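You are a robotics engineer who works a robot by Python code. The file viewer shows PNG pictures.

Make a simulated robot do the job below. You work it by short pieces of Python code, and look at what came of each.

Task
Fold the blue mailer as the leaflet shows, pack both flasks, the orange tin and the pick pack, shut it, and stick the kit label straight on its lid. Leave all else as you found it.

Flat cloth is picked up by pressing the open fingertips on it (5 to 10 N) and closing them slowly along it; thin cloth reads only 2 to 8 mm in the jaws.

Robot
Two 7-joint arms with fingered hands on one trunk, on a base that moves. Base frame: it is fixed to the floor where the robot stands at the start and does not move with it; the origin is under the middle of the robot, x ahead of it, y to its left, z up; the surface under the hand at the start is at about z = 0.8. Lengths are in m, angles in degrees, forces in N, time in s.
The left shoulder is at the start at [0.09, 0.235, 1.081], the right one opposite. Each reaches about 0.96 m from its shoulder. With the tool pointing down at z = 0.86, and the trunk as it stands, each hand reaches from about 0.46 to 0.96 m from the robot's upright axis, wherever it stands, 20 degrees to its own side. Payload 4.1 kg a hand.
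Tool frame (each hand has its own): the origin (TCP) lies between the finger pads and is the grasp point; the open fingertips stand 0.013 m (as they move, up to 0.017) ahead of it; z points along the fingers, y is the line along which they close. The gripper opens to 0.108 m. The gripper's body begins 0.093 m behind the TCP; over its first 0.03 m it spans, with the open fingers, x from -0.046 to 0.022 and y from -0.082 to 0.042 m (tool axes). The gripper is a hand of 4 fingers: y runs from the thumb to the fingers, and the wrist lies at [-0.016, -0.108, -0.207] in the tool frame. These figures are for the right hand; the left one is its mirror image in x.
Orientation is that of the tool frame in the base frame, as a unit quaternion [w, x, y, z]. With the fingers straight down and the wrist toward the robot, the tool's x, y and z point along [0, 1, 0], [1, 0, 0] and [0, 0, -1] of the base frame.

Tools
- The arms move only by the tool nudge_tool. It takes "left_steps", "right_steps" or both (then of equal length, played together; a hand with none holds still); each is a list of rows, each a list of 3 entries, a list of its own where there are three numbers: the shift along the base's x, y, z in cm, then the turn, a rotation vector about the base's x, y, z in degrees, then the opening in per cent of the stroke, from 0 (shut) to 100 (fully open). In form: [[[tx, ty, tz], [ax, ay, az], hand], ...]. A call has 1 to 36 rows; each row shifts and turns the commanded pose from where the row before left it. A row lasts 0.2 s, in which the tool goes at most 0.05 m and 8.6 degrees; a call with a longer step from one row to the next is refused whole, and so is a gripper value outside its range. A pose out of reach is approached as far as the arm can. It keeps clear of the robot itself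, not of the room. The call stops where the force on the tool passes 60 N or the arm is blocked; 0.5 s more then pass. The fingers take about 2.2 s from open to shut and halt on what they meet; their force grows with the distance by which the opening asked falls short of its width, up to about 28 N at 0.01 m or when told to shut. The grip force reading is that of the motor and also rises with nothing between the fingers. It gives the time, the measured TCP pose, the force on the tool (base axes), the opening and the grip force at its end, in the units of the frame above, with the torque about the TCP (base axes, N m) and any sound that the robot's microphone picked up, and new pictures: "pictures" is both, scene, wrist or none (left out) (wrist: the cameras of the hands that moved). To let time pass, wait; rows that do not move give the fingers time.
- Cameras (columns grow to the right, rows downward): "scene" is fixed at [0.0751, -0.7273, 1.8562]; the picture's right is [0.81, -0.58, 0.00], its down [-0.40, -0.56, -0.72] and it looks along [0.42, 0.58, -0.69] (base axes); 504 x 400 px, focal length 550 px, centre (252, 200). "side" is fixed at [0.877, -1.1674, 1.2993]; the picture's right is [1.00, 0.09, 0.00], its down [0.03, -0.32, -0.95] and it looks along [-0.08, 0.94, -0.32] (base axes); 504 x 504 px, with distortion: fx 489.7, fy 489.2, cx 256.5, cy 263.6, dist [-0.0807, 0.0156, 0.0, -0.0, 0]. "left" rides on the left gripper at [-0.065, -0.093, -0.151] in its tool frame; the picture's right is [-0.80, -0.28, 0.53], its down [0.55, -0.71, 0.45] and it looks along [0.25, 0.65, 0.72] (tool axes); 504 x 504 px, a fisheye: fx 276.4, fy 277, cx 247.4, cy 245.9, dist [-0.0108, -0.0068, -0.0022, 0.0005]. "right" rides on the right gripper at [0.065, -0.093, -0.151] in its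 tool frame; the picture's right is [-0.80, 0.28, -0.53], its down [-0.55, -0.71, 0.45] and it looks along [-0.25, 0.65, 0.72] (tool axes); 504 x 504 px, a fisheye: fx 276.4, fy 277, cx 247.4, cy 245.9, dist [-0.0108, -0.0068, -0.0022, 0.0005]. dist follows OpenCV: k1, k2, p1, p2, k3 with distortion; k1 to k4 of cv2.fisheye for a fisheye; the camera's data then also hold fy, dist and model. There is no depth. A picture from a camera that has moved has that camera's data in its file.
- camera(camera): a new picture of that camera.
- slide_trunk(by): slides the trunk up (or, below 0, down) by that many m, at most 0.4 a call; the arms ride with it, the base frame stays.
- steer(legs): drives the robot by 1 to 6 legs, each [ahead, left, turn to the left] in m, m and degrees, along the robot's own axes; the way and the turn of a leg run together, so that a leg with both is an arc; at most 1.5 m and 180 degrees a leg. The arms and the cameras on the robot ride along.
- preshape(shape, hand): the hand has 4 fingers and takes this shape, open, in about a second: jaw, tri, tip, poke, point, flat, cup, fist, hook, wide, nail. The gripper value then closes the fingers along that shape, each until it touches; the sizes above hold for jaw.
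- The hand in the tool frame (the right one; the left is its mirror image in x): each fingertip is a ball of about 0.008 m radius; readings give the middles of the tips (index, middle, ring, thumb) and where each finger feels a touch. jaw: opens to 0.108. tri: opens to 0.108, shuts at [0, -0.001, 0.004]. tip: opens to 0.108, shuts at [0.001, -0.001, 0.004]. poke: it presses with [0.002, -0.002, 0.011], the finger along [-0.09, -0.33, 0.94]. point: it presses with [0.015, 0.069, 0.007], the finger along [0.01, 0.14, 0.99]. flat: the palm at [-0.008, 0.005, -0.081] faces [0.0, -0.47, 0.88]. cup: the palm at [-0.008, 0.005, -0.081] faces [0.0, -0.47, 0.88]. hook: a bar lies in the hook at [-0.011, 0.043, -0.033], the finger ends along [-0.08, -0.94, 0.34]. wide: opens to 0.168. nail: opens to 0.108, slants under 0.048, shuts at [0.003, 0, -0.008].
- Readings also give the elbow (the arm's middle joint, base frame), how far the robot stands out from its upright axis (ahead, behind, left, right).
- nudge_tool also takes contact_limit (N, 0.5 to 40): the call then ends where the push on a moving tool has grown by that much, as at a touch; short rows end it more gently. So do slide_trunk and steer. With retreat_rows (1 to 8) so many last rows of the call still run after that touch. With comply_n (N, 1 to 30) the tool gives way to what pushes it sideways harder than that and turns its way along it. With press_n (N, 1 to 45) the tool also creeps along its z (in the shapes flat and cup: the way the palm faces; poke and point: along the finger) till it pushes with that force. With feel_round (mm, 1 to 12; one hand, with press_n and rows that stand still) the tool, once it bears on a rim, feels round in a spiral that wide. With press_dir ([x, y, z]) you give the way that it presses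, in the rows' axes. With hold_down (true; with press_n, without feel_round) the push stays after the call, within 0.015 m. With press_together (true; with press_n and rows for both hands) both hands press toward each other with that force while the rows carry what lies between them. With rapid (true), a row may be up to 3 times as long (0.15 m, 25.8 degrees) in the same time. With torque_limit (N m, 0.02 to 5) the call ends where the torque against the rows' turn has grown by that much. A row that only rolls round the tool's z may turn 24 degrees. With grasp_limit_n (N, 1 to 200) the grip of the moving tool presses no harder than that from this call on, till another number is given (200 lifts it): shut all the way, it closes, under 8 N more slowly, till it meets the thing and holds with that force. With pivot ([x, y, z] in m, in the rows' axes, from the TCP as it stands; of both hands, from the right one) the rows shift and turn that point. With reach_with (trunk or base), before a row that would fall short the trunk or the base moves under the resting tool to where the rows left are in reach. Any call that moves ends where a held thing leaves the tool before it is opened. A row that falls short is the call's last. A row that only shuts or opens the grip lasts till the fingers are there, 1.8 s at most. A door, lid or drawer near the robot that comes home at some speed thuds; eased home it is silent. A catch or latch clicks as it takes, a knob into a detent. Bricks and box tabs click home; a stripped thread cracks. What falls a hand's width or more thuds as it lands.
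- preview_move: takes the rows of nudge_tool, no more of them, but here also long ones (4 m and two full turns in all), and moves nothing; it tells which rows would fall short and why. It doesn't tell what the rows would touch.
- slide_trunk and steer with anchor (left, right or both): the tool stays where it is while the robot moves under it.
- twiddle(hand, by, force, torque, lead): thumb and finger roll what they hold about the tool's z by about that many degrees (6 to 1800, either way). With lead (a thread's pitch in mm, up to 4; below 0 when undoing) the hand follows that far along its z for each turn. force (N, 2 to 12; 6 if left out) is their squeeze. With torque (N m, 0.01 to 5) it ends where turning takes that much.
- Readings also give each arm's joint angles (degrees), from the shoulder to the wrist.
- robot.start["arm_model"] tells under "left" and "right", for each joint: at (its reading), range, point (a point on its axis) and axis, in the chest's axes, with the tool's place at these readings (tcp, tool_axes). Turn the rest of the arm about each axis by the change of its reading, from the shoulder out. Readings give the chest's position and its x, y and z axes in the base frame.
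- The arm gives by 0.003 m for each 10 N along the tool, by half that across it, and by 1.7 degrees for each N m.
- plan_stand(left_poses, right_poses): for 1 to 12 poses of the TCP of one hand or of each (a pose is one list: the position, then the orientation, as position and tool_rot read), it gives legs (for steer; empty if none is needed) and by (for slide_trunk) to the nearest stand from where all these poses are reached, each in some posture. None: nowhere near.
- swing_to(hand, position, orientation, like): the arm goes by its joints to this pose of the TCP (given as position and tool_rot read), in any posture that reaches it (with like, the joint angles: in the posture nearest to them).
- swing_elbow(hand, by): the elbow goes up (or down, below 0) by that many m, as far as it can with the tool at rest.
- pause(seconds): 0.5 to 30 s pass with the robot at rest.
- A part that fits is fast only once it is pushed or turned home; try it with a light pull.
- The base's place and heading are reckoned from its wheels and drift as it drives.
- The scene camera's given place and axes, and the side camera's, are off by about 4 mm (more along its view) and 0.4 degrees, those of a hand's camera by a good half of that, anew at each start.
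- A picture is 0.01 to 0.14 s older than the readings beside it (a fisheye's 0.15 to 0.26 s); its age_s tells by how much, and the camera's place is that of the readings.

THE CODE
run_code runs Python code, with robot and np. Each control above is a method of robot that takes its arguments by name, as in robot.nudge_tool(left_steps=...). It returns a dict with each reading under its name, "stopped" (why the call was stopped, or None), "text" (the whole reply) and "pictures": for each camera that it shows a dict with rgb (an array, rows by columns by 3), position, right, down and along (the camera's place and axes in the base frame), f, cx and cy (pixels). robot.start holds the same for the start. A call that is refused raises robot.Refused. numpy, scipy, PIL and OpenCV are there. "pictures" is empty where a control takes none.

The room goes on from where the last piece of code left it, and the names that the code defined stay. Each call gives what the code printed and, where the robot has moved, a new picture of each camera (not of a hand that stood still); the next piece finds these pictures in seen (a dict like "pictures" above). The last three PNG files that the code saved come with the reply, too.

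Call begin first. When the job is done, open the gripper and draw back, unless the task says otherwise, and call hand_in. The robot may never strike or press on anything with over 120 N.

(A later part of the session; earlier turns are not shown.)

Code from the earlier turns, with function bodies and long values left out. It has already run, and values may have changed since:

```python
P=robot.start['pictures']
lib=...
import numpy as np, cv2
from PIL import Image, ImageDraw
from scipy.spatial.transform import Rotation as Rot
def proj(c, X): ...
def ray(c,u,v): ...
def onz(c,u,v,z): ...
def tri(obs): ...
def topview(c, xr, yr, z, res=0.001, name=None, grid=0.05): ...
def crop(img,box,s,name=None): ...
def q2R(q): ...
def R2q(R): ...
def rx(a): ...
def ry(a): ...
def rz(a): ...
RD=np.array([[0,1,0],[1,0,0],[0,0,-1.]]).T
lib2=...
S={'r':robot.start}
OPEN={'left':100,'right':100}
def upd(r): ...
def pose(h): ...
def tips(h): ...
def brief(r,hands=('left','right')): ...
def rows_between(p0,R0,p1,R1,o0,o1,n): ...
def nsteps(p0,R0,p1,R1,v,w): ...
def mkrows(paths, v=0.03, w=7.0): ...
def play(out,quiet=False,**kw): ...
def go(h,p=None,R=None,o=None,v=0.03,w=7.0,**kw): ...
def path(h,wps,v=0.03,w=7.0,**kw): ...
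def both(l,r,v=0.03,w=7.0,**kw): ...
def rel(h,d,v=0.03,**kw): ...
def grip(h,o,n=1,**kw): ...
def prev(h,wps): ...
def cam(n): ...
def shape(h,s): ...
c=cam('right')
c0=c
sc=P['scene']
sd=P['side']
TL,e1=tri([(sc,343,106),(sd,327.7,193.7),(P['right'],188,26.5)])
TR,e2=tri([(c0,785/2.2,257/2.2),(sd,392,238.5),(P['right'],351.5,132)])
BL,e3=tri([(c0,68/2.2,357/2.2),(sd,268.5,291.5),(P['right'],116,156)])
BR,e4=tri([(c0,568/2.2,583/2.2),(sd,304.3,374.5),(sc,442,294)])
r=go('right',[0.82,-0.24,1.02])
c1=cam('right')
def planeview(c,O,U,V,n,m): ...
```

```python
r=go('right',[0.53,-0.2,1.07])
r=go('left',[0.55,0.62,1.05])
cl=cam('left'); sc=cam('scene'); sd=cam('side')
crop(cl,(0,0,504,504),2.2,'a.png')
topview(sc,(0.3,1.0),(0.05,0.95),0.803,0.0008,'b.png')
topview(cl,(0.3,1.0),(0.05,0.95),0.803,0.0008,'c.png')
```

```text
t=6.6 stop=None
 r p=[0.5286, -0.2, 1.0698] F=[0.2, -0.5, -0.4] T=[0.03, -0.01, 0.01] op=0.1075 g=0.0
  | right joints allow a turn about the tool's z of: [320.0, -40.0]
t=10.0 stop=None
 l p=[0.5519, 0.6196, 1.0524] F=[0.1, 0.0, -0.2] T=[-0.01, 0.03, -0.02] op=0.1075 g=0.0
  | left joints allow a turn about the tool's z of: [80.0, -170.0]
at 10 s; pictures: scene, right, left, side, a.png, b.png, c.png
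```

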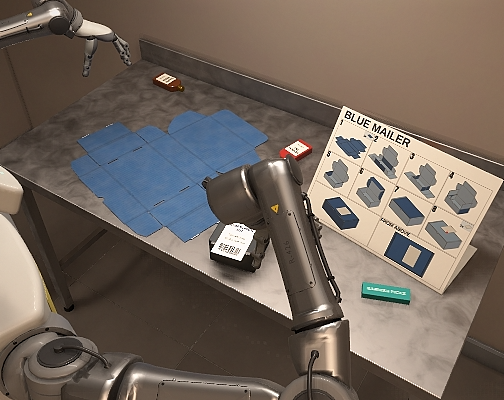

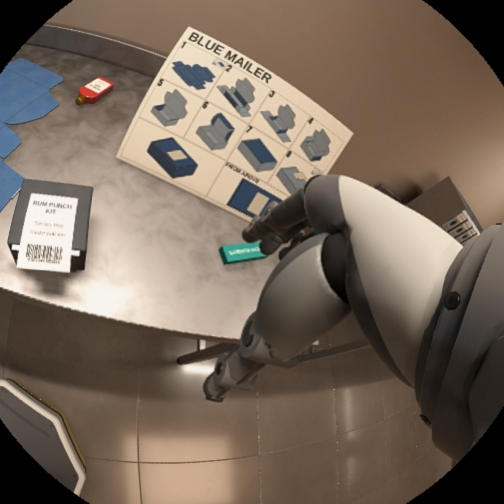

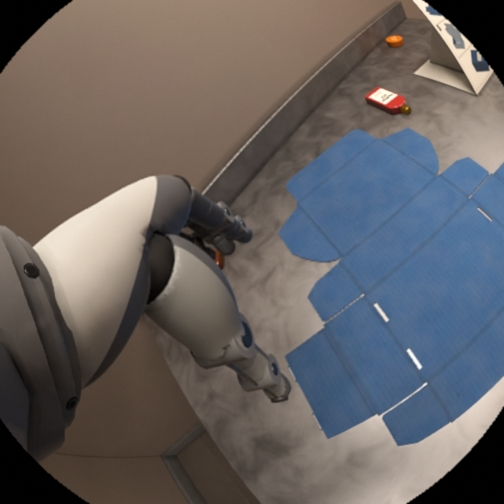

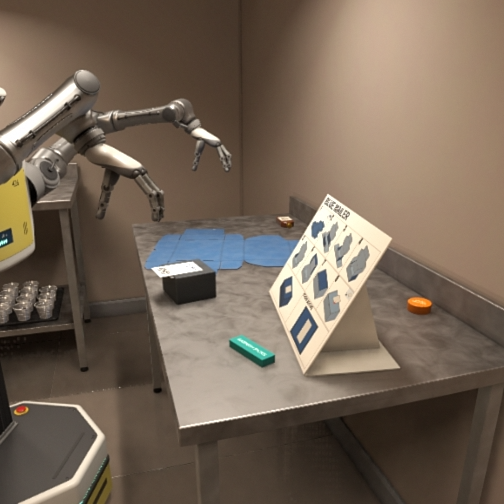

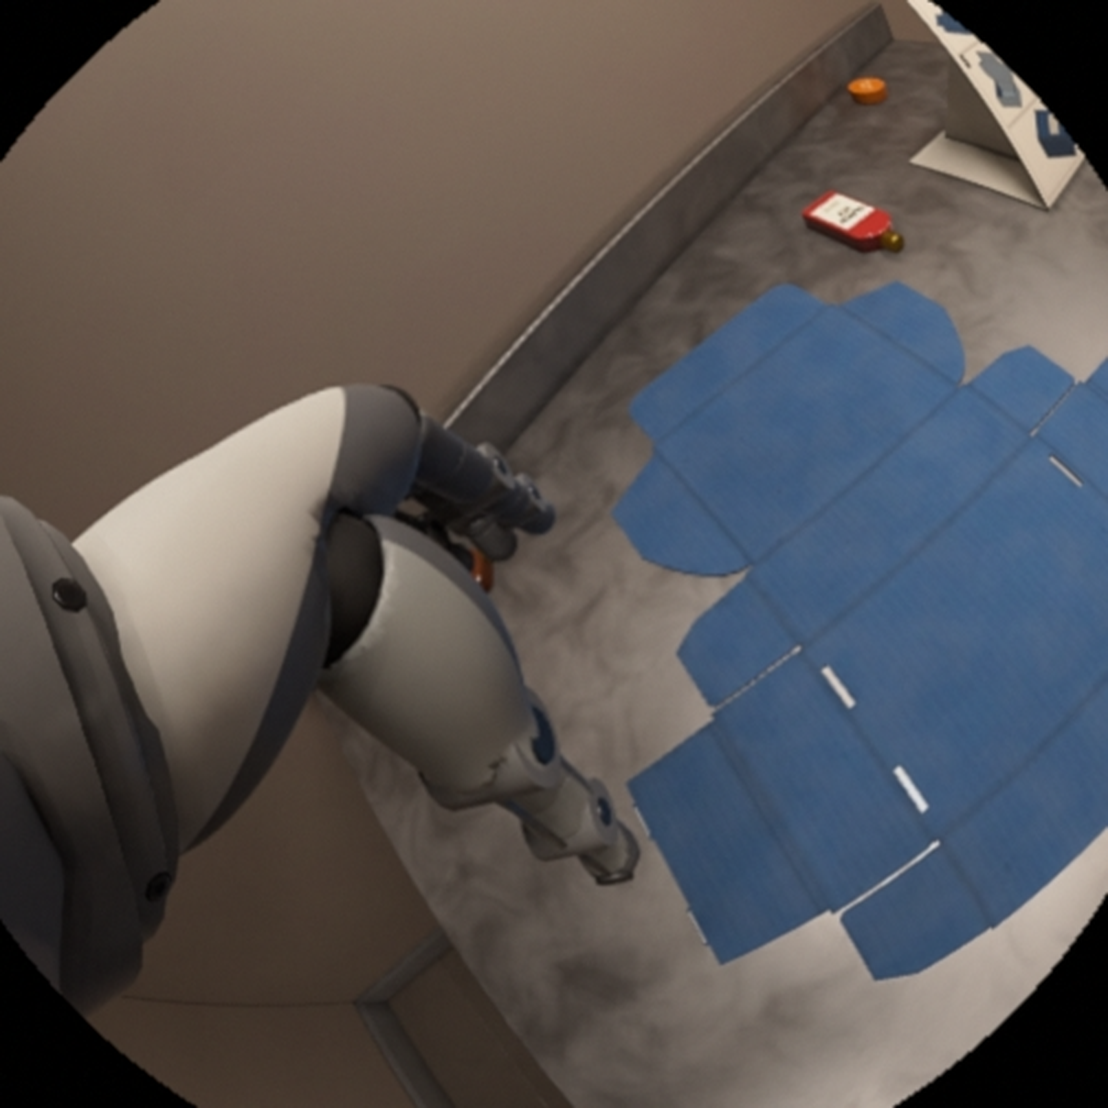

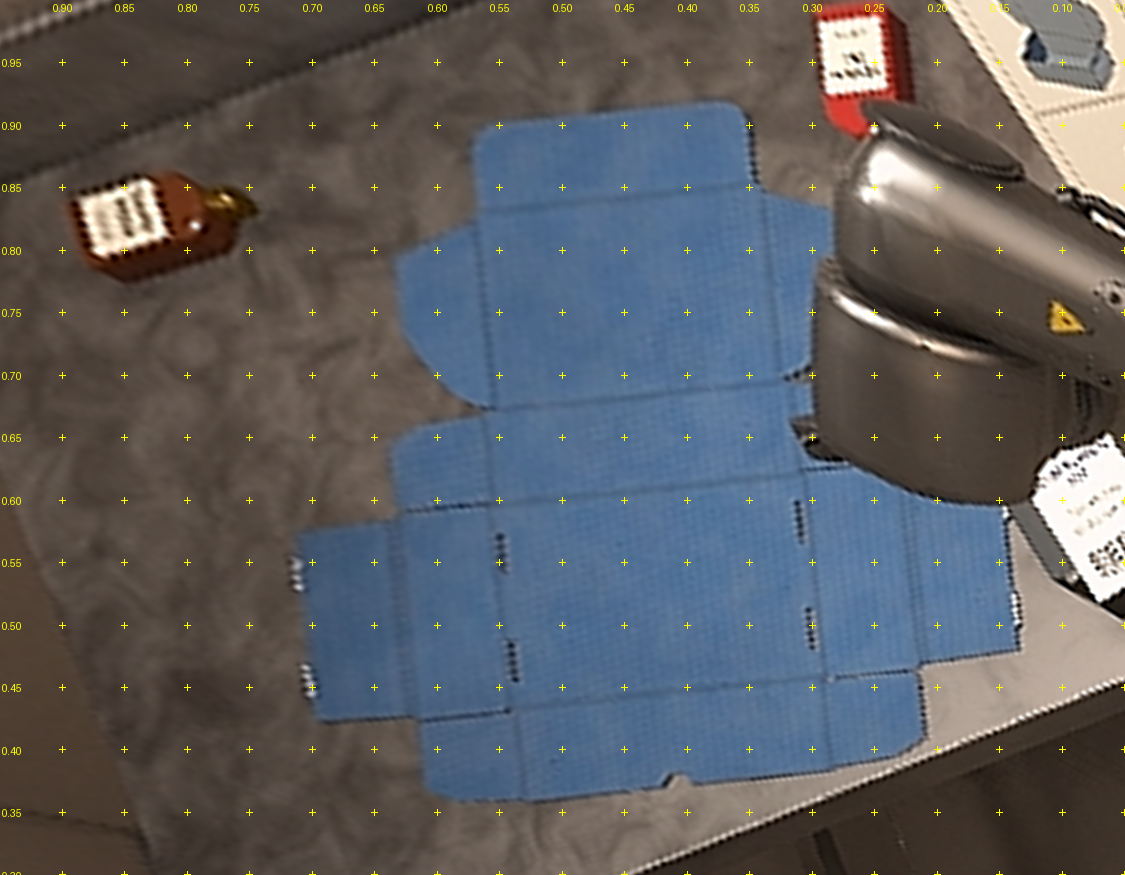

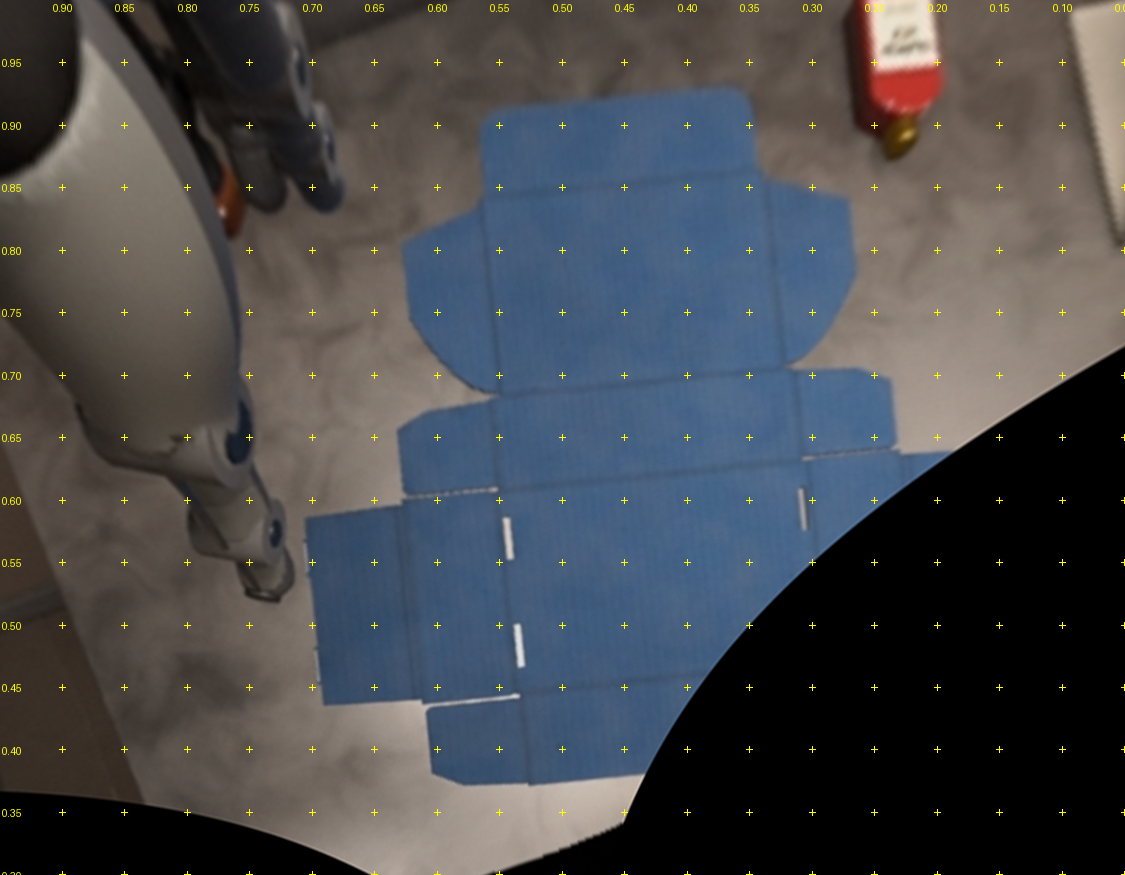

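```python
V={'L0':P['left'],'L1':cl,'sc':sc}
r=go('left',[0.52,0.80,0.90])
V['L2']=cam('left'); crop(V['L2'],(200,0,504,504),2.8,'a.png')
r=go('left',[0.40,0.72,0.86])
V['L3']=cam('left'); crop(V['L3'],(200,0,504,504),2.8,'b.png')
crop(sd,(135,215,305,285),8,'c.png')
```

```text
t=12.2 stop=None
 l p=[0.5186, 0.798, 0.898] F=[-0.2, 0.5, -0.4] T=[-0.02, -0.02, -0.01] op=0.1075 g=0.0
  | left joints allow a turn about the tool's z of: [30.0, -150.0]
t=14.3 stop=None
 l p=[0.399, 0.7202, 0.863] F=[0.1, 0.5, 0.3] T=[0.01, -0.02, -0.01] op=0.1077 g=0.1
  | left joints allow a turn about the tool's z of: [160.0, -40.0]
at 14 s; pictures: scene, left, side, a.png, b.png, c.png
```

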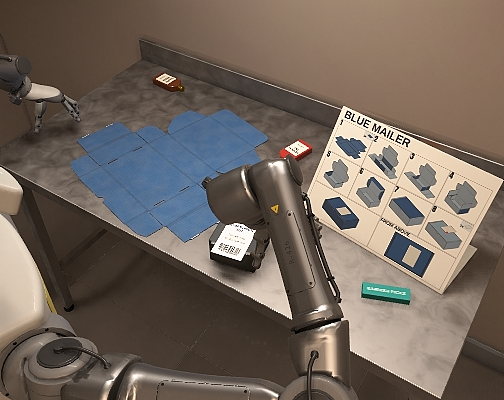

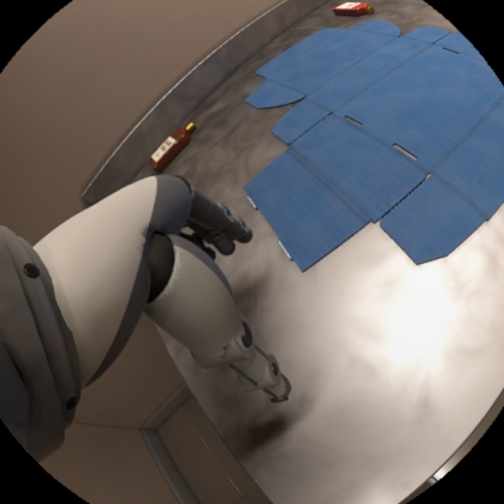

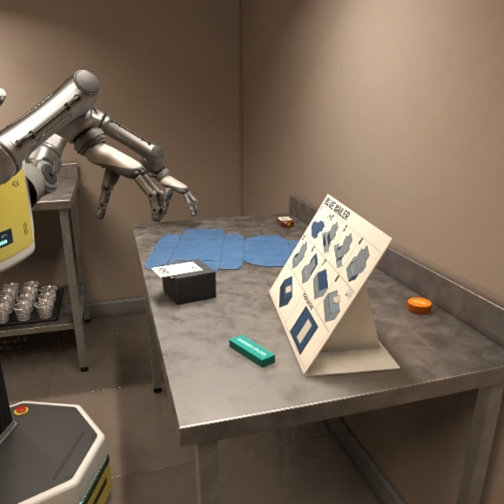

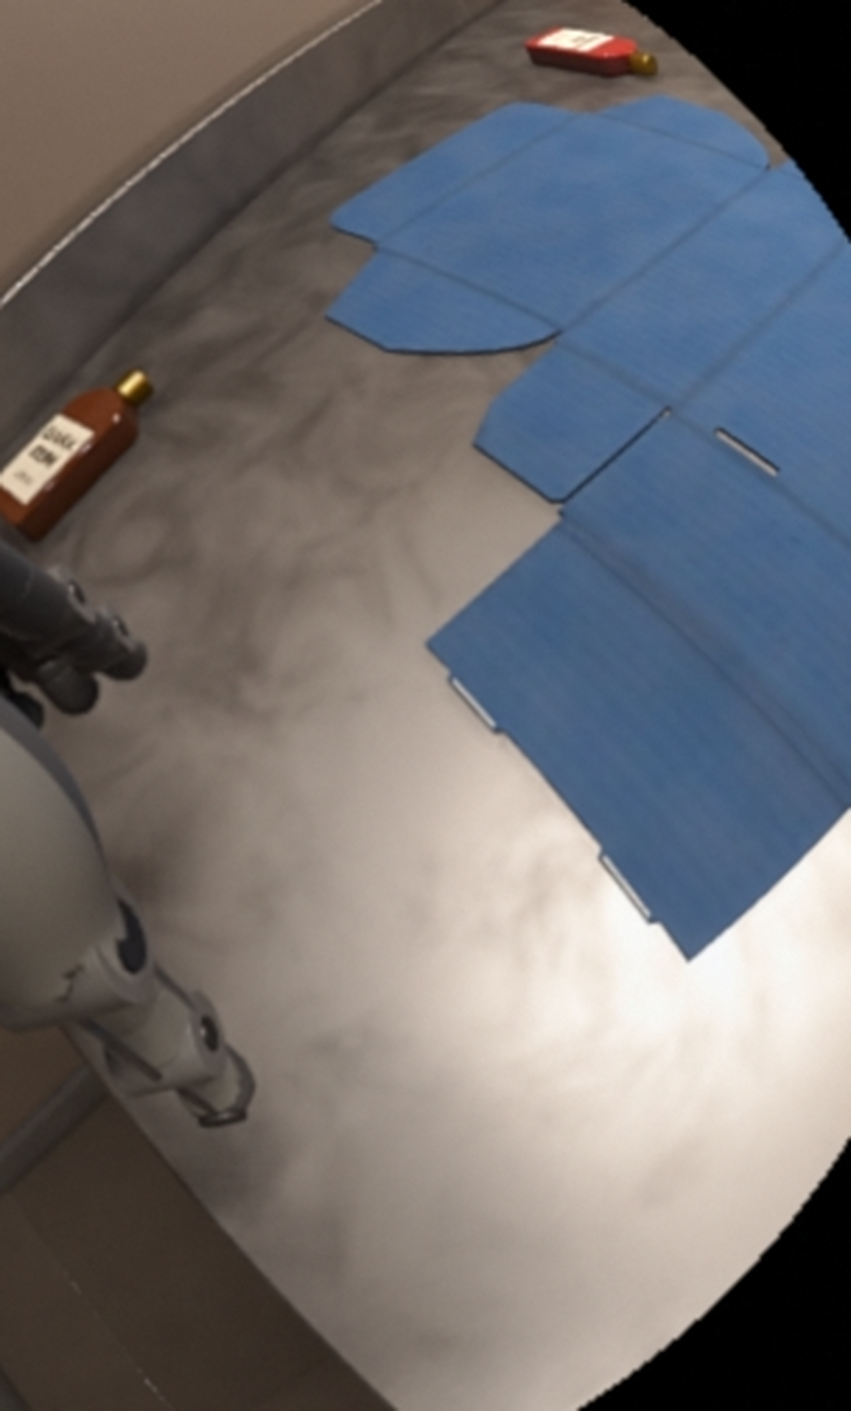

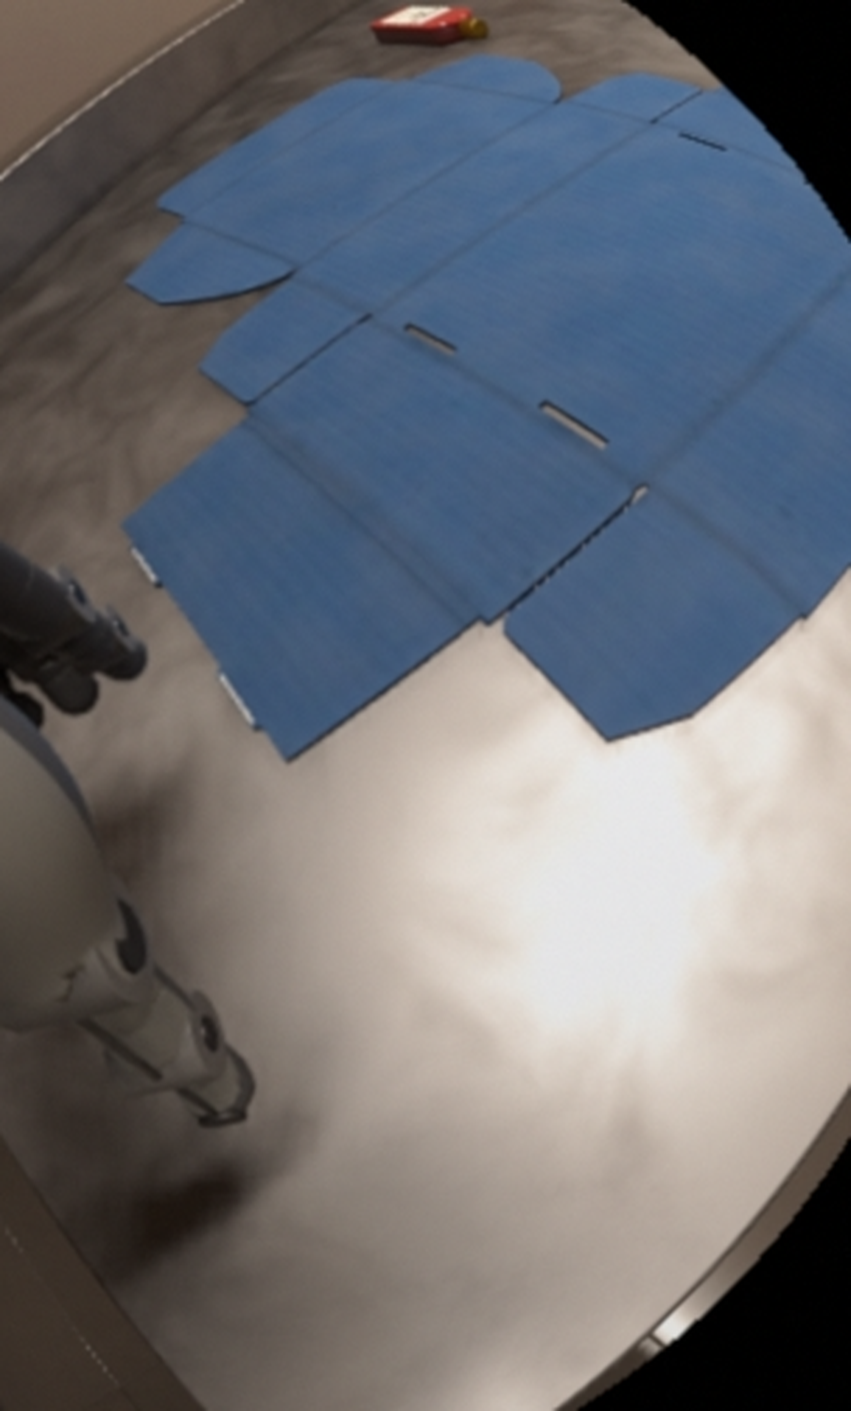

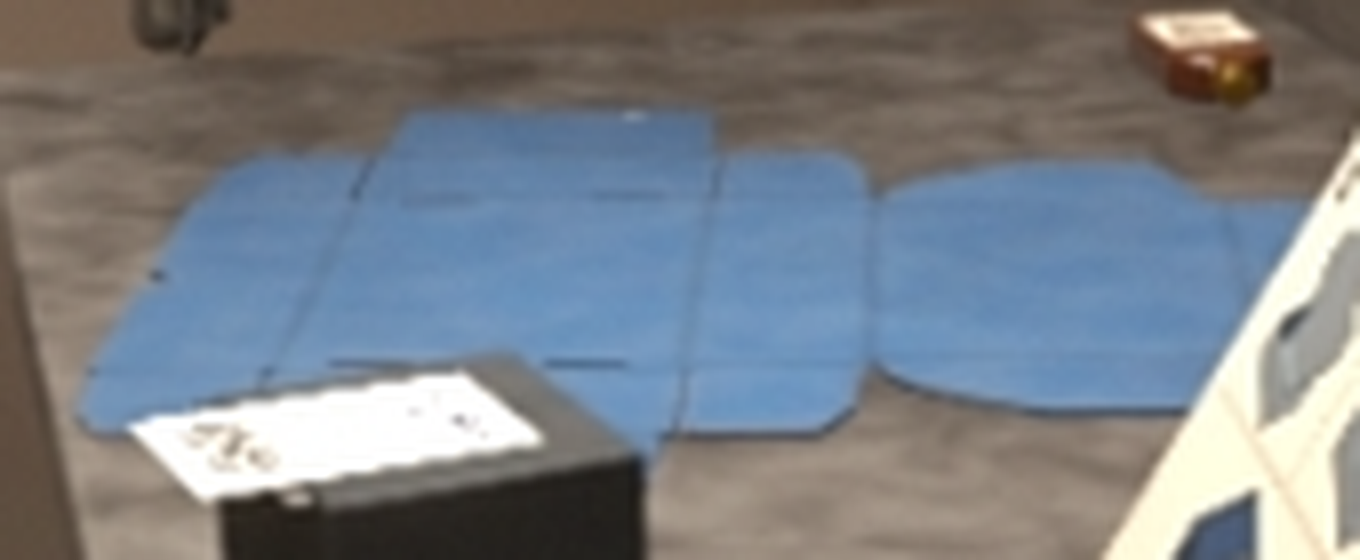

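```python
def o1(u,v): return (V['L1'],(u+.5)/2.2-.5,(v+.5)/2.2-.5)
def o2(u,v): return (V['L2'],200+(u+.5)/2.8-.5,(v+.5)/2.8-.5)
def o3(u,v): return (V['L3'],200+(u+.5)/2.8-.5,(v+.5)/2.8-.5)
for n,ob in dict(flapB=[o1(628,781),o2(428,645),o3(123,526)],flapF=[o1(722,964),o2(690,960),o3(290,760)],earB=[o1(678,653),o2(475,443),o3(202,370)],
  earF=[o1(876,980),o3(610,740)],slotB=[o1(838,687),o2(748,451),o3(431,338)],slotF=[o1(911,789),o3(574,422)],wing=[o1(611,511),o2(327,317),o3(127,283)],cornerB=[o1(801,649),o2(670,410),o3(372,316)]).items():
    print(n,np.round(tri(ob)[0],4),tri(ob)[1])
r=go('left',[0.40,0.72,0.825])
r=rel('left',[0,0,-0.03],v=0.002,contact_limit=2)
print(r['text']); print(tips('left'))
r=rel('left',[0,0,0.06])
```

```text
flapB [0.5869 0.7059 0.7982] [array([0.4, 0.6]), array([-1.8,  0.6]), array([ 1. , -1.2])]
flapF [0.4356 0.6903 0.8002] [array([0.7, 0.3]), array([-1.3,  1. ]), array([ 0. , -1.3])]
earB [0.657  0.6315 0.799 ] [array([0.5, 0.3]), array([-1.1,  1.3]), array([ 0.3, -1.3])]
earF [0.381  0.6047 0.7981] [array([ 0., -0.]), array([-0. ,  0.1])]
slotB [0.5689 0.5435 0.8017] [array([0.7, 0.5]), array([-1.1,  0.5]), array([ 0.1, -0.9])]
slotF [0.4842 0.5349 0.7999] [array([-0., -0.]), array([-0. ,  0.1])]
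wing [0.8083 0.6275 0.7985] [array([0.9, 0.6]), array([-1.7,  0.2]), array([ 0.5, -0.8])]
cornerB [0.6077 0.5521 0.8012] [array([0.4, 0.1]), array([-0.3,  0.7]), array([-0.2, -0.7])]
t=15.2 stop=None
 l p=[0.4, 0.7205, 0.8227] F=[-0.3, -0.7, -1.3] T=[-0.01, 0.01, 0.02] op=0.1077 g=0.1
  | left joints allow a turn about the tool's z of: [170.0, 0.0]
t=17.2 stop=stopped in row 8 (left hand): the force on the tool changed by as much as was asked; the commanded pose now lies on the row's line, as far along as the tool got
 l p=[0.4011, 0.7204, 0.8131] F=[1.2, -0.2, 1.4] T=[0.05, -0.08, -0.02] op=0.1077 g=0.1
  | left_touch: [-, [0.0138, 0.0643, 0.0134], -, -]
  | left joints allow a turn about the tool's z of: [170.0, 0.0]
  | stopped in row 8 (left hand): the force on the tool changed by as much as was asked; the commanded pose now lies on the row's line, as far along as the tool got
time: 17.2
left_position: [0.4011, 0.7204, 0.8131]
left_tool_rot: [-0.001, 0.707, 0.707, -0.001]
left_contact_force: [1.2, -0.2, 1.4]
left_torque: [0.05, -0.08, -0.02]
left_opening: 0.1077
left_grip_force: 0.1
left_shape: jaw
left_fingertips: [[-0.009, 0.0613, 0.0038], [0.0101, 0.0623, 0.0039], [0.0279, 0.0617, 0.0001], [0.0069, -0.0606, 0.0027]]
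left_touch: [-, [0.0138, 0.0643, 0.0134], -, -]
left_joint angles: [23.6, 119.5, -63.2, 99.3, 149.1, -19.1, -41.8]
left_elbow: [0.0694, 0.5867, 1.2349]
right_position: [0.5297, -0.1975, 1.0696]
right_tool_rot: [0.0, 0.707, 0.707, -0.001]
right_contact_force: [-0.1, 0.3, -0.4]
right_torque: [-0.04, -0.02, 0.0]
right_opening: 0.1075
right_grip_force: 0.1
right_shape: jaw
right_fingertips: [[0.0093, 0.0609, 0.0048], [-0.0105, 0.062, 0.0044], [-0.0275, 0.0612, 0.0005], [-0.0074, -0.0612, 0.0023]]
right_joint angles: [80.5, 69.0, -38.0, 115.7, -101.8, 100.4, -120.0]
right_elbow: [0.3461, -0.5163, 1.1544]
left joints allow a turn about the tool's z of: [170.0, 0.0]
trunk travel left (down, up): [-0.575, 0.365]
robot x, y, heading: [0.0013, -0.0015, 0.2]
stands out: [0.611, 0.289, 0.787, 0.592]
chest position: [0.0022, 0.0021, 1.0683]
chest axes: [[1.0, 0.0, -0.0027], [0.0, 1.0, -0.0011], [0.0027, 0.0011, 1.0]]
stopped in row 8 (left hand): the force on the tool changed by as much as was asked; the commanded pose now lies on the row's line, as far along as the tool got
[[0.46238901 0.7114     0.80912661]
 [0.46338872 0.7305     0.80902378]
 [0.46279947 0.7483     0.81282546]
 [0.3404926  0.7273     0.81057144]]
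t=18.2 stop=None
 l p=[0.4022, 0.7208, 0.8726] F=[-1.2, 1.4, -0.2] T=[-0.03, 0.01, 0.02] op=0.1077 g=0.0
  | left joints allow a turn about the tool's z of: [160.0, -30.0]
at 18 s; pictures: scene, left, side
```

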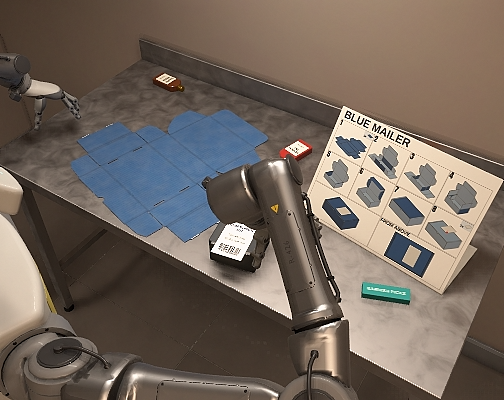

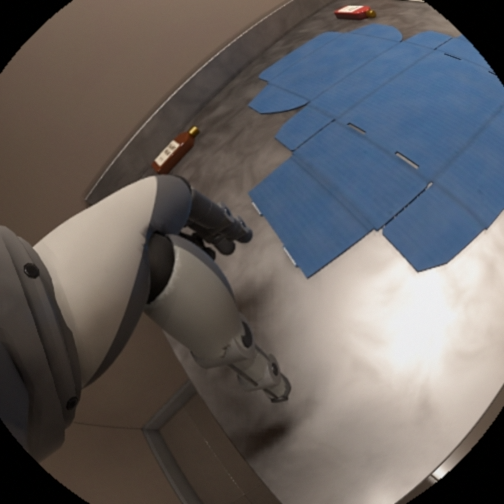

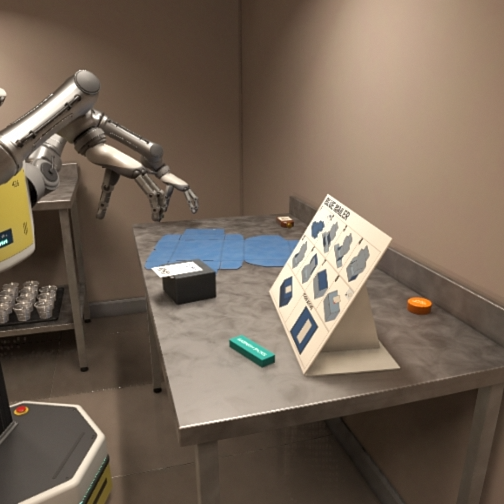

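```python
JL0=robot.start['left_joint angles']; JR0=robot.start['right_joint angles']
r=go('left',[0.48,0.66,1.05])
r=upd(robot.swing_to(hand='left',position=[0.56,0.28,1.07],orientation=R2q(RD),like=JL0)); brief(r); print(r['left_joint angles'])
r=upd(robot.steer(legs=[[-0.08,0,0],[0,0.366,0],[0,0,5.1]])); print(r['text'])
```

```text
t=20.5 stop=None
 l p=[0.4759, 0.6597, 1.0489] F=[-0.2, 0.6, -0.7] T=[-0.01, -0.01, 0.01] op=0.1077 g=0.1
  | left joints allow a turn about the tool's z of: [80.0, -30.0]
t=23.5 stop=None
 l p=[0.5607, 0.2809, 1.0688] F=[0.5, -0.2, -0.7] T=[-0.01, -0.01, 0.0] op=0.1077 g=0.0
 r p=[0.5296, -0.1988, 1.0692] F=[-0.2, 0.2, -0.2] T=[0.02, 0.0, 0.01] op=0.1075 g=0.0
[67.0, 77.6, -32.9, 132.4, 77.8, -95.1, 67.0]
time: 27.4
left_position: [0.4533, 0.6936, 1.0704]
left_tool_rot: [-0.001, 0.673, 0.74, -0.002]
left_contact_force: [0.7, 0.1, 0.3]
left_torque: [-0.03, 0.0, 0.02]
left_opening: 0.1077
left_grip_force: 0.0
left_shape: jaw
left_fingertips: [[-0.009, 0.0613, 0.0038], [0.0101, 0.0623, 0.0039], [0.0279, 0.0617, 0.0001], [0.0069, -0.0606, 0.0027]]
left_joint angles: [67.1, 77.6, -32.9, 132.4, 77.9, -95.2, 67.0]
left_elbow: [0.1567, 0.9481, 1.1301]
right_position: [0.4685, 0.2135, 1.0693]
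right_tool_rot: [0.0, 0.673, 0.739, -0.001]
right_contact_force: [-0.1, 0.7, 0.3]
right_torque: [-0.04, -0.01, -0.03]
right_opening: 0.1075
right_grip_force: 0.1
right_shape: jaw
right_fingertips: [[0.0093, 0.0609, 0.0048], [-0.0105, 0.062, 0.0044], [-0.0275, 0.0612, 0.0005], [-0.0074, -0.0612, 0.0023]]
right_joint angles: [80.0, 69.1, -38.0, 116.3, -102.0, 100.1, -119.6]
right_elbow: [0.3093, -0.1209, 1.1591]
trunk travel left (down, up): [-0.58, 0.36]
robot x, y, heading: [-0.079, 0.3593, 5.5]
stands out: [0.642, 0.289, 0.635, 0.593]
chest position: [-0.0742, 0.3622, 1.0739]
chest axes: [[0.9956, 0.0936, -0.0037], [-0.0936, 0.9956, -0.0007], [0.0036, 0.001, 1.0]]
at 27 s; pictures: scene, right, left, side
```

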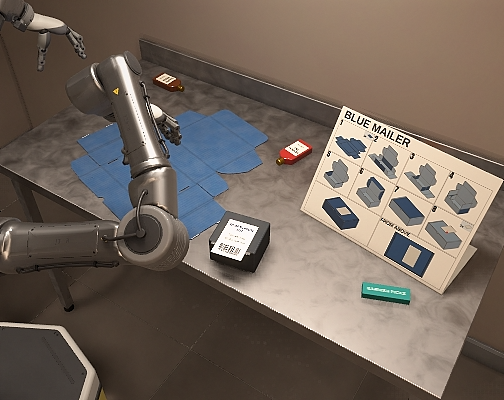

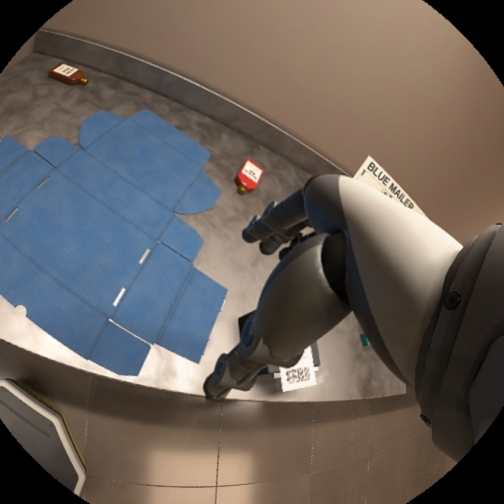

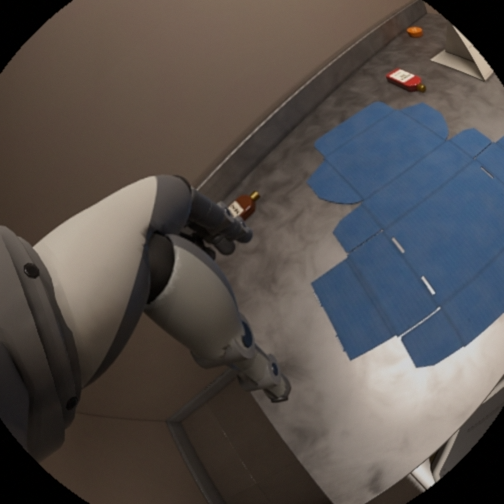

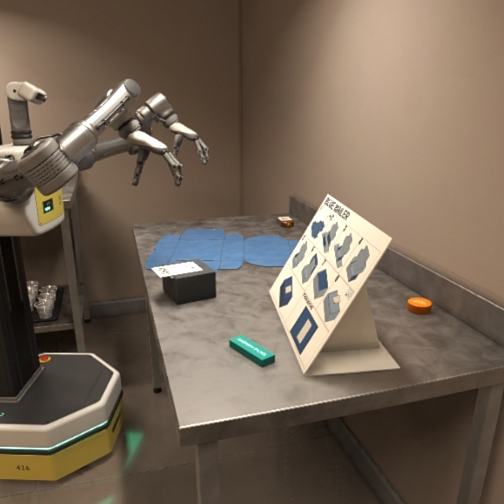

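```python
lib3 = r'''
BX={'o':np.array([0.538,0.421,0.80]),'a':5.3}
def B(u,v=None,z=None):
    q=np.asarray(u,float) if v is None else np.array([u,v,z],float)
    return BX['o']+q@rz(BX['a']).T
def Bi(p): return (np.asarray(p)-BX['o'])@rz(BX['a'])
def BR(yaw=0,pitch=0,roll=0):
    # tool down, fingers to +u; pitch>0: tool z leans to the finger side (wrist lower); roll>0: tool z leans to +v (left), wrist to the right
    return rz(BX['a']+yaw)@rx(roll)@ry(-pitch)@RD
def boxview(c,ur,vr,z,res=0.0005,name=None,grid=0.02):
    us=np.arange(ur[1],ur[0],-res); vs=np.arange(vr[1],vr[0],-res)
    Vv,U=np.meshgrid(vs,us); Pp=B(np.stack([U,Vv,np.full_like(U,z)],-1))
    uv=proj(c,Pp).astype(np.float32)
    im=Image.fromarray(cv2.remap(c['rgb'],uv[...,0],uv[...,1],cv2.INTER_CUBIC)); d=ImageDraw.Draw(im)
    if grid:
        gu=np.arange(np.ceil(ur[0]/grid)*grid,ur[1],grid); gv=np.arange(np.ceil(vr[0]/grid)*grid,vr[1],grid)
        for x in gu:
            r=(ur[1]-x)/res; d.text((2,r-5),'%d'%round(x*1000),fill=(255,255,0))
            for y in gv:
                cc=(vr[1]-y)/res; d.line([cc-2,r,cc+2,r],fill=(255,255,0)); d.line([cc,r-2,cc,r+2],fill=(255,255,0))
        for y in gv: d.text(((vr[1]-y)/res-10,2),'%d'%round(y*1000),fill=(255,255,0))
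    if name: im.save(name)
    return im
def btips(h): return np.round(Bi(tips(h))*1000,1)
'''
open('lib3.py','w').write(lib3); exec(lib3)
both([(B(0.0,0.26,0.22),BR())],[(B(0.0,-0.26,0.22),BR())])
cl=cam('left'); cr=cam('right')
boxview(cl,(-0.2,0.42),(-0.32,0.32),0.003,0.0005,'a.png')
boxview(cr,(-0.2,0.42),(-0.32,0.32),0.003,0.0005,'b.png')
```

```text
t=28.8 stop=None
 l p=[0.5129, 0.6775, 1.0217] F=[-1.1, 0.3, 0.4] T=[-0.02, -0.02, 0.0] op=0.1077 g=0.1
 r p=[0.5617, 0.1635, 1.022] F=[0.0, -0.5, 0.0] T=[0.0, -0.02, 0.0] op=0.1075 g=0.1
  | left joints allow a turn about the tool's z of: [220.0, -150.0]
  | right joints allow a turn about the tool's z of: [330.0, -30.0]
at 29 s; pictures: scene, right, left, side, a.png, b.png
```

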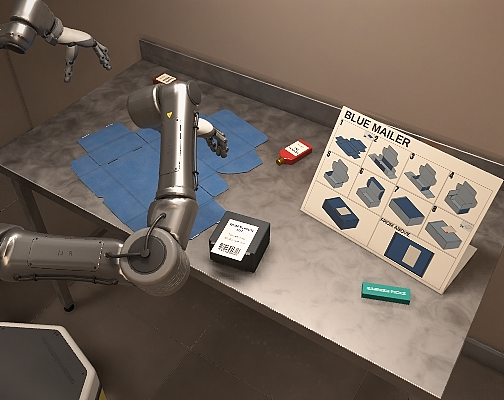

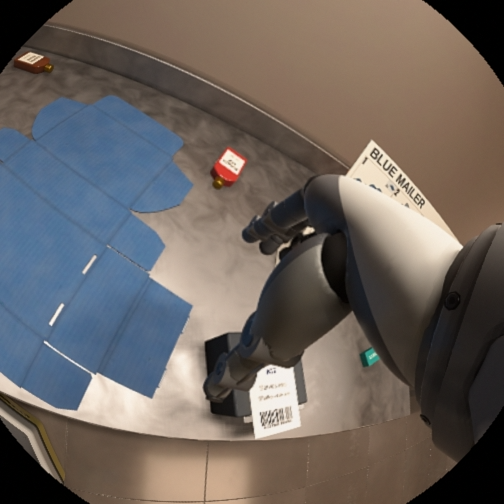

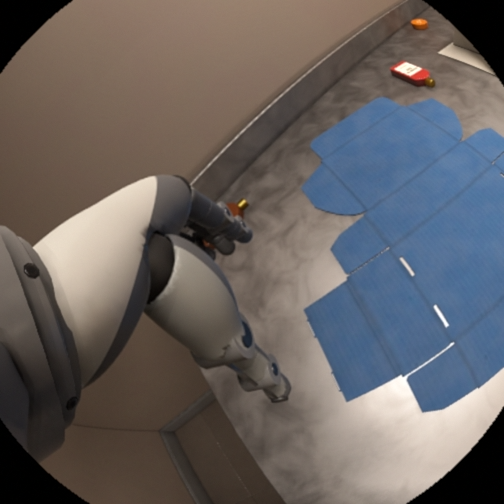

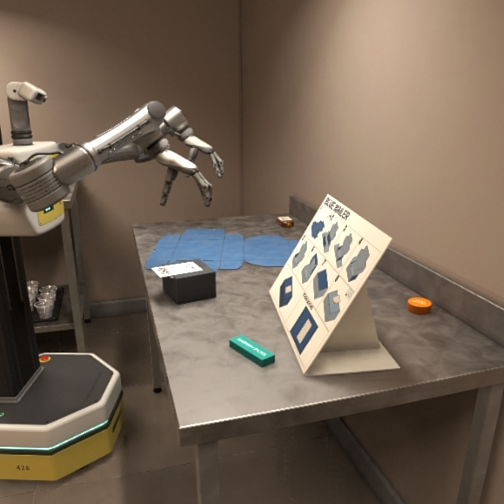

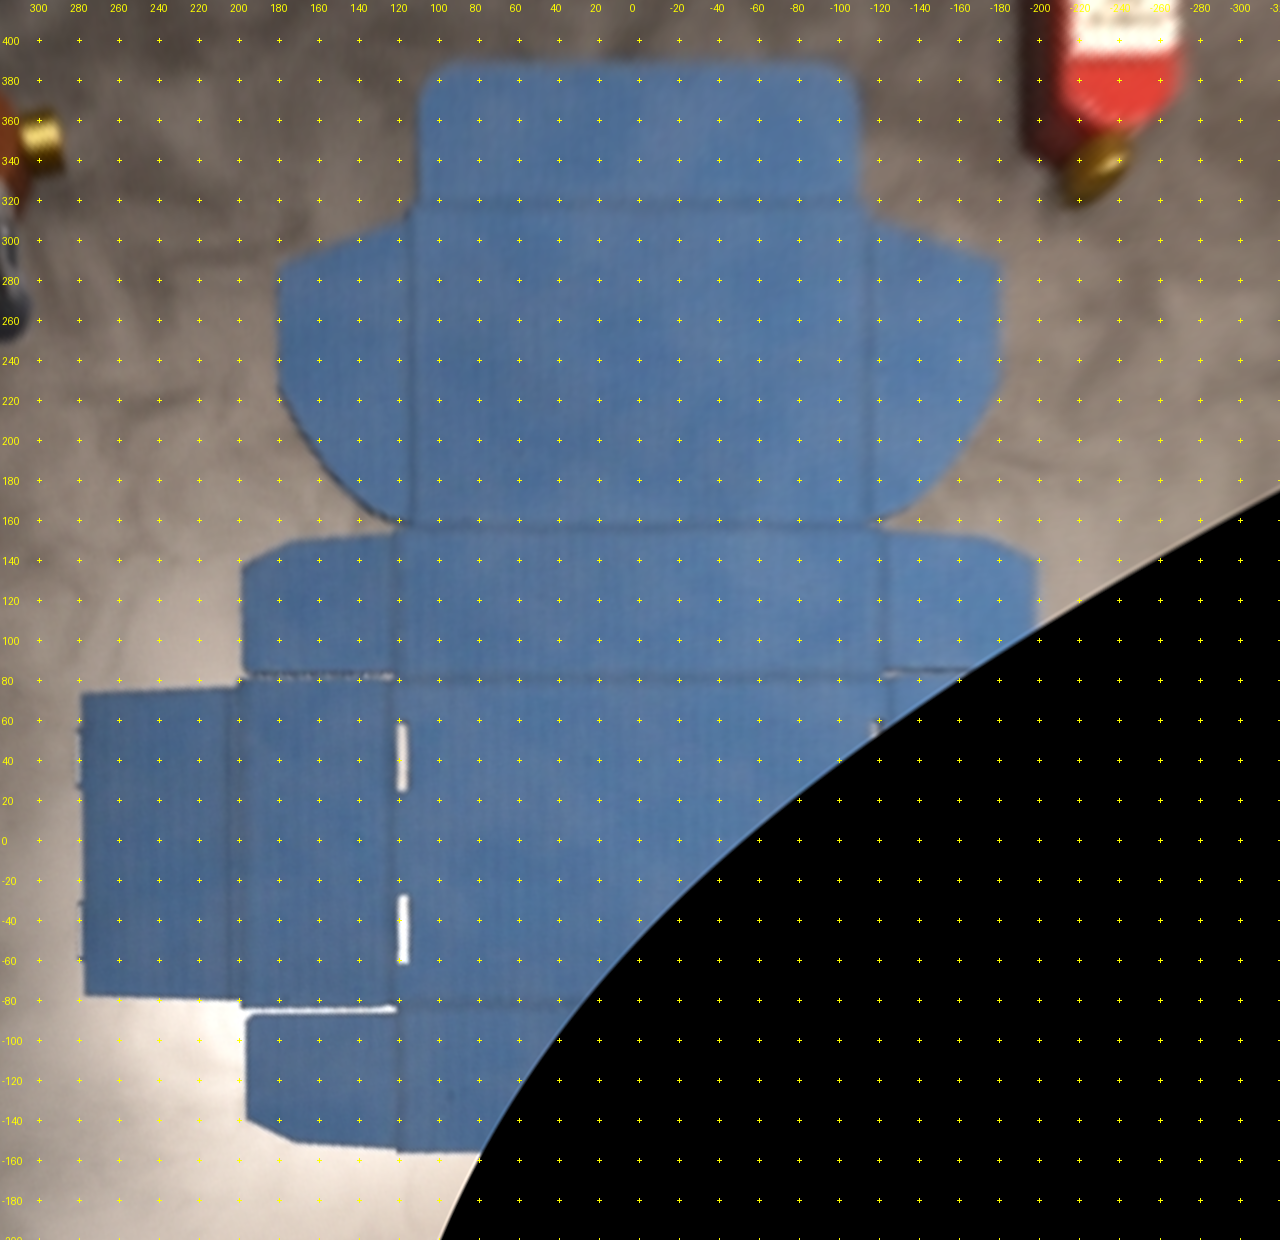

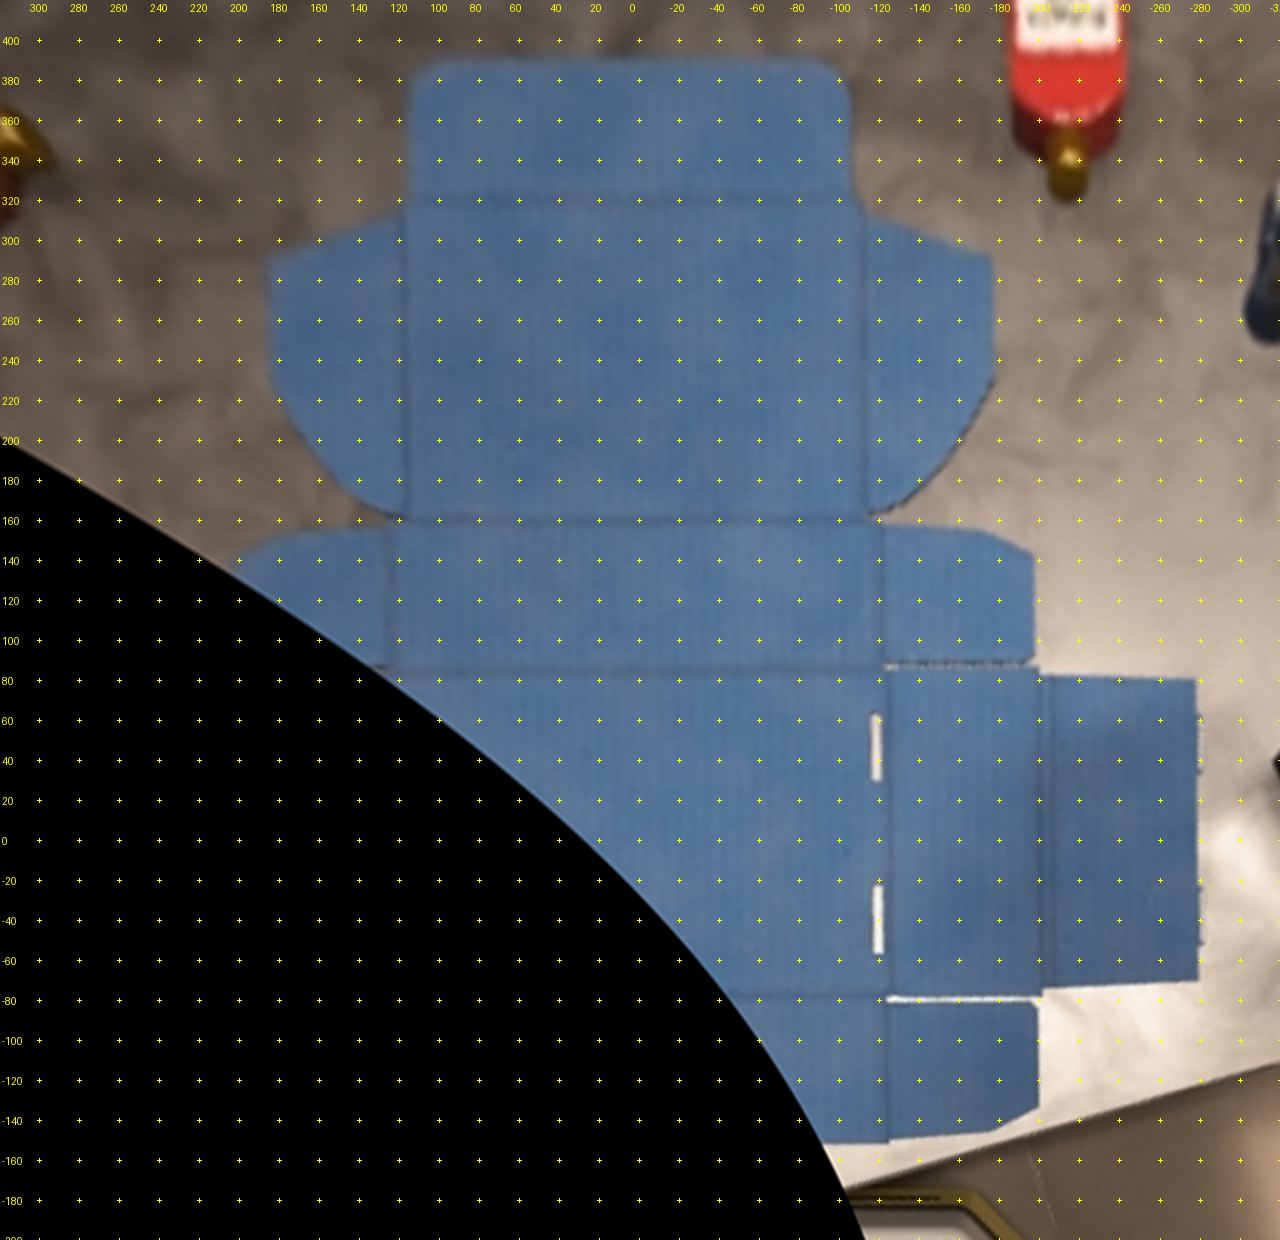

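```python
BX['o']=B(0.002,0.0,0); BX['a']=5.4
r=shape('right','nail'); print(r['right_fingertips'])
r=shape('left','poke'); print(r['left_fingertips'], r['left_opening'])
ims=[]
for o in (70,44,30,15,0):
    r=grip('right',o,quiet=True); print(o,r['right_opening'],r['right_fingertips'])
    c=cam('right'); ims.append(crop(c,(170,170,340,420),2.2))
W=Image.new('RGB',(sum(i.width for i in ims),ims[0].height)); x=0
for i in ims: W.paste(i,(x,0)); x+=i.width
W.save('a.png')
r=grip('right',30,quiet=True)
crop(cam('side'),(130,90,260,230),8,'b.png')
```

```text
[[0.0002, 0.058, 0.0038], [-0.0102, -0.0042, -0.0478], [-0.0265, -0.0078, -0.0558], [-0.0074, -0.0612, 0.0023]]
[[-0.0021, 0.0056, 0.0045], [0.0091, -0.0028, -0.0464], [0.0266, -0.0064, -0.0566], [-0.0068, 0.0003, -0.042]] 0.0002
70 0.0774 [[0.0001, 0.0442, 0.0047], [-0.0108, -0.0051, -0.0514], [-0.0264, -0.0081, -0.0602], [-0.0042, -0.0452, 0.0029]]
44 0.0475 [[0.001, 0.0292, -0.0078], [-0.0102, -0.0047, -0.0499], [-0.0264, -0.0081, -0.0602], [-0.0016, -0.0317, -0.0086]]
30 0.0332 [[0.0018, 0.0235, -0.008], [-0.0108, -0.0042, -0.0511], [-0.027, -0.0072, -0.0603], [-0.001, -0.0252, -0.009]]
15 0.0165 [[0.003, 0.0147, -0.008], [-0.0094, -0.0043, -0.051], [-0.0266, -0.0079, -0.0595], [0.0004, -0.0146, -0.0103]]
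0 0.0001 [[0.0036, 0.0049, -0.0082], [-0.0087, -0.0043, -0.054], [-0.0277, -0.0065, -0.0628], [0.003, -0.0036, -0.0089]]
at 39 s; pictures: scene, right, left, side, a.png, b.png
```

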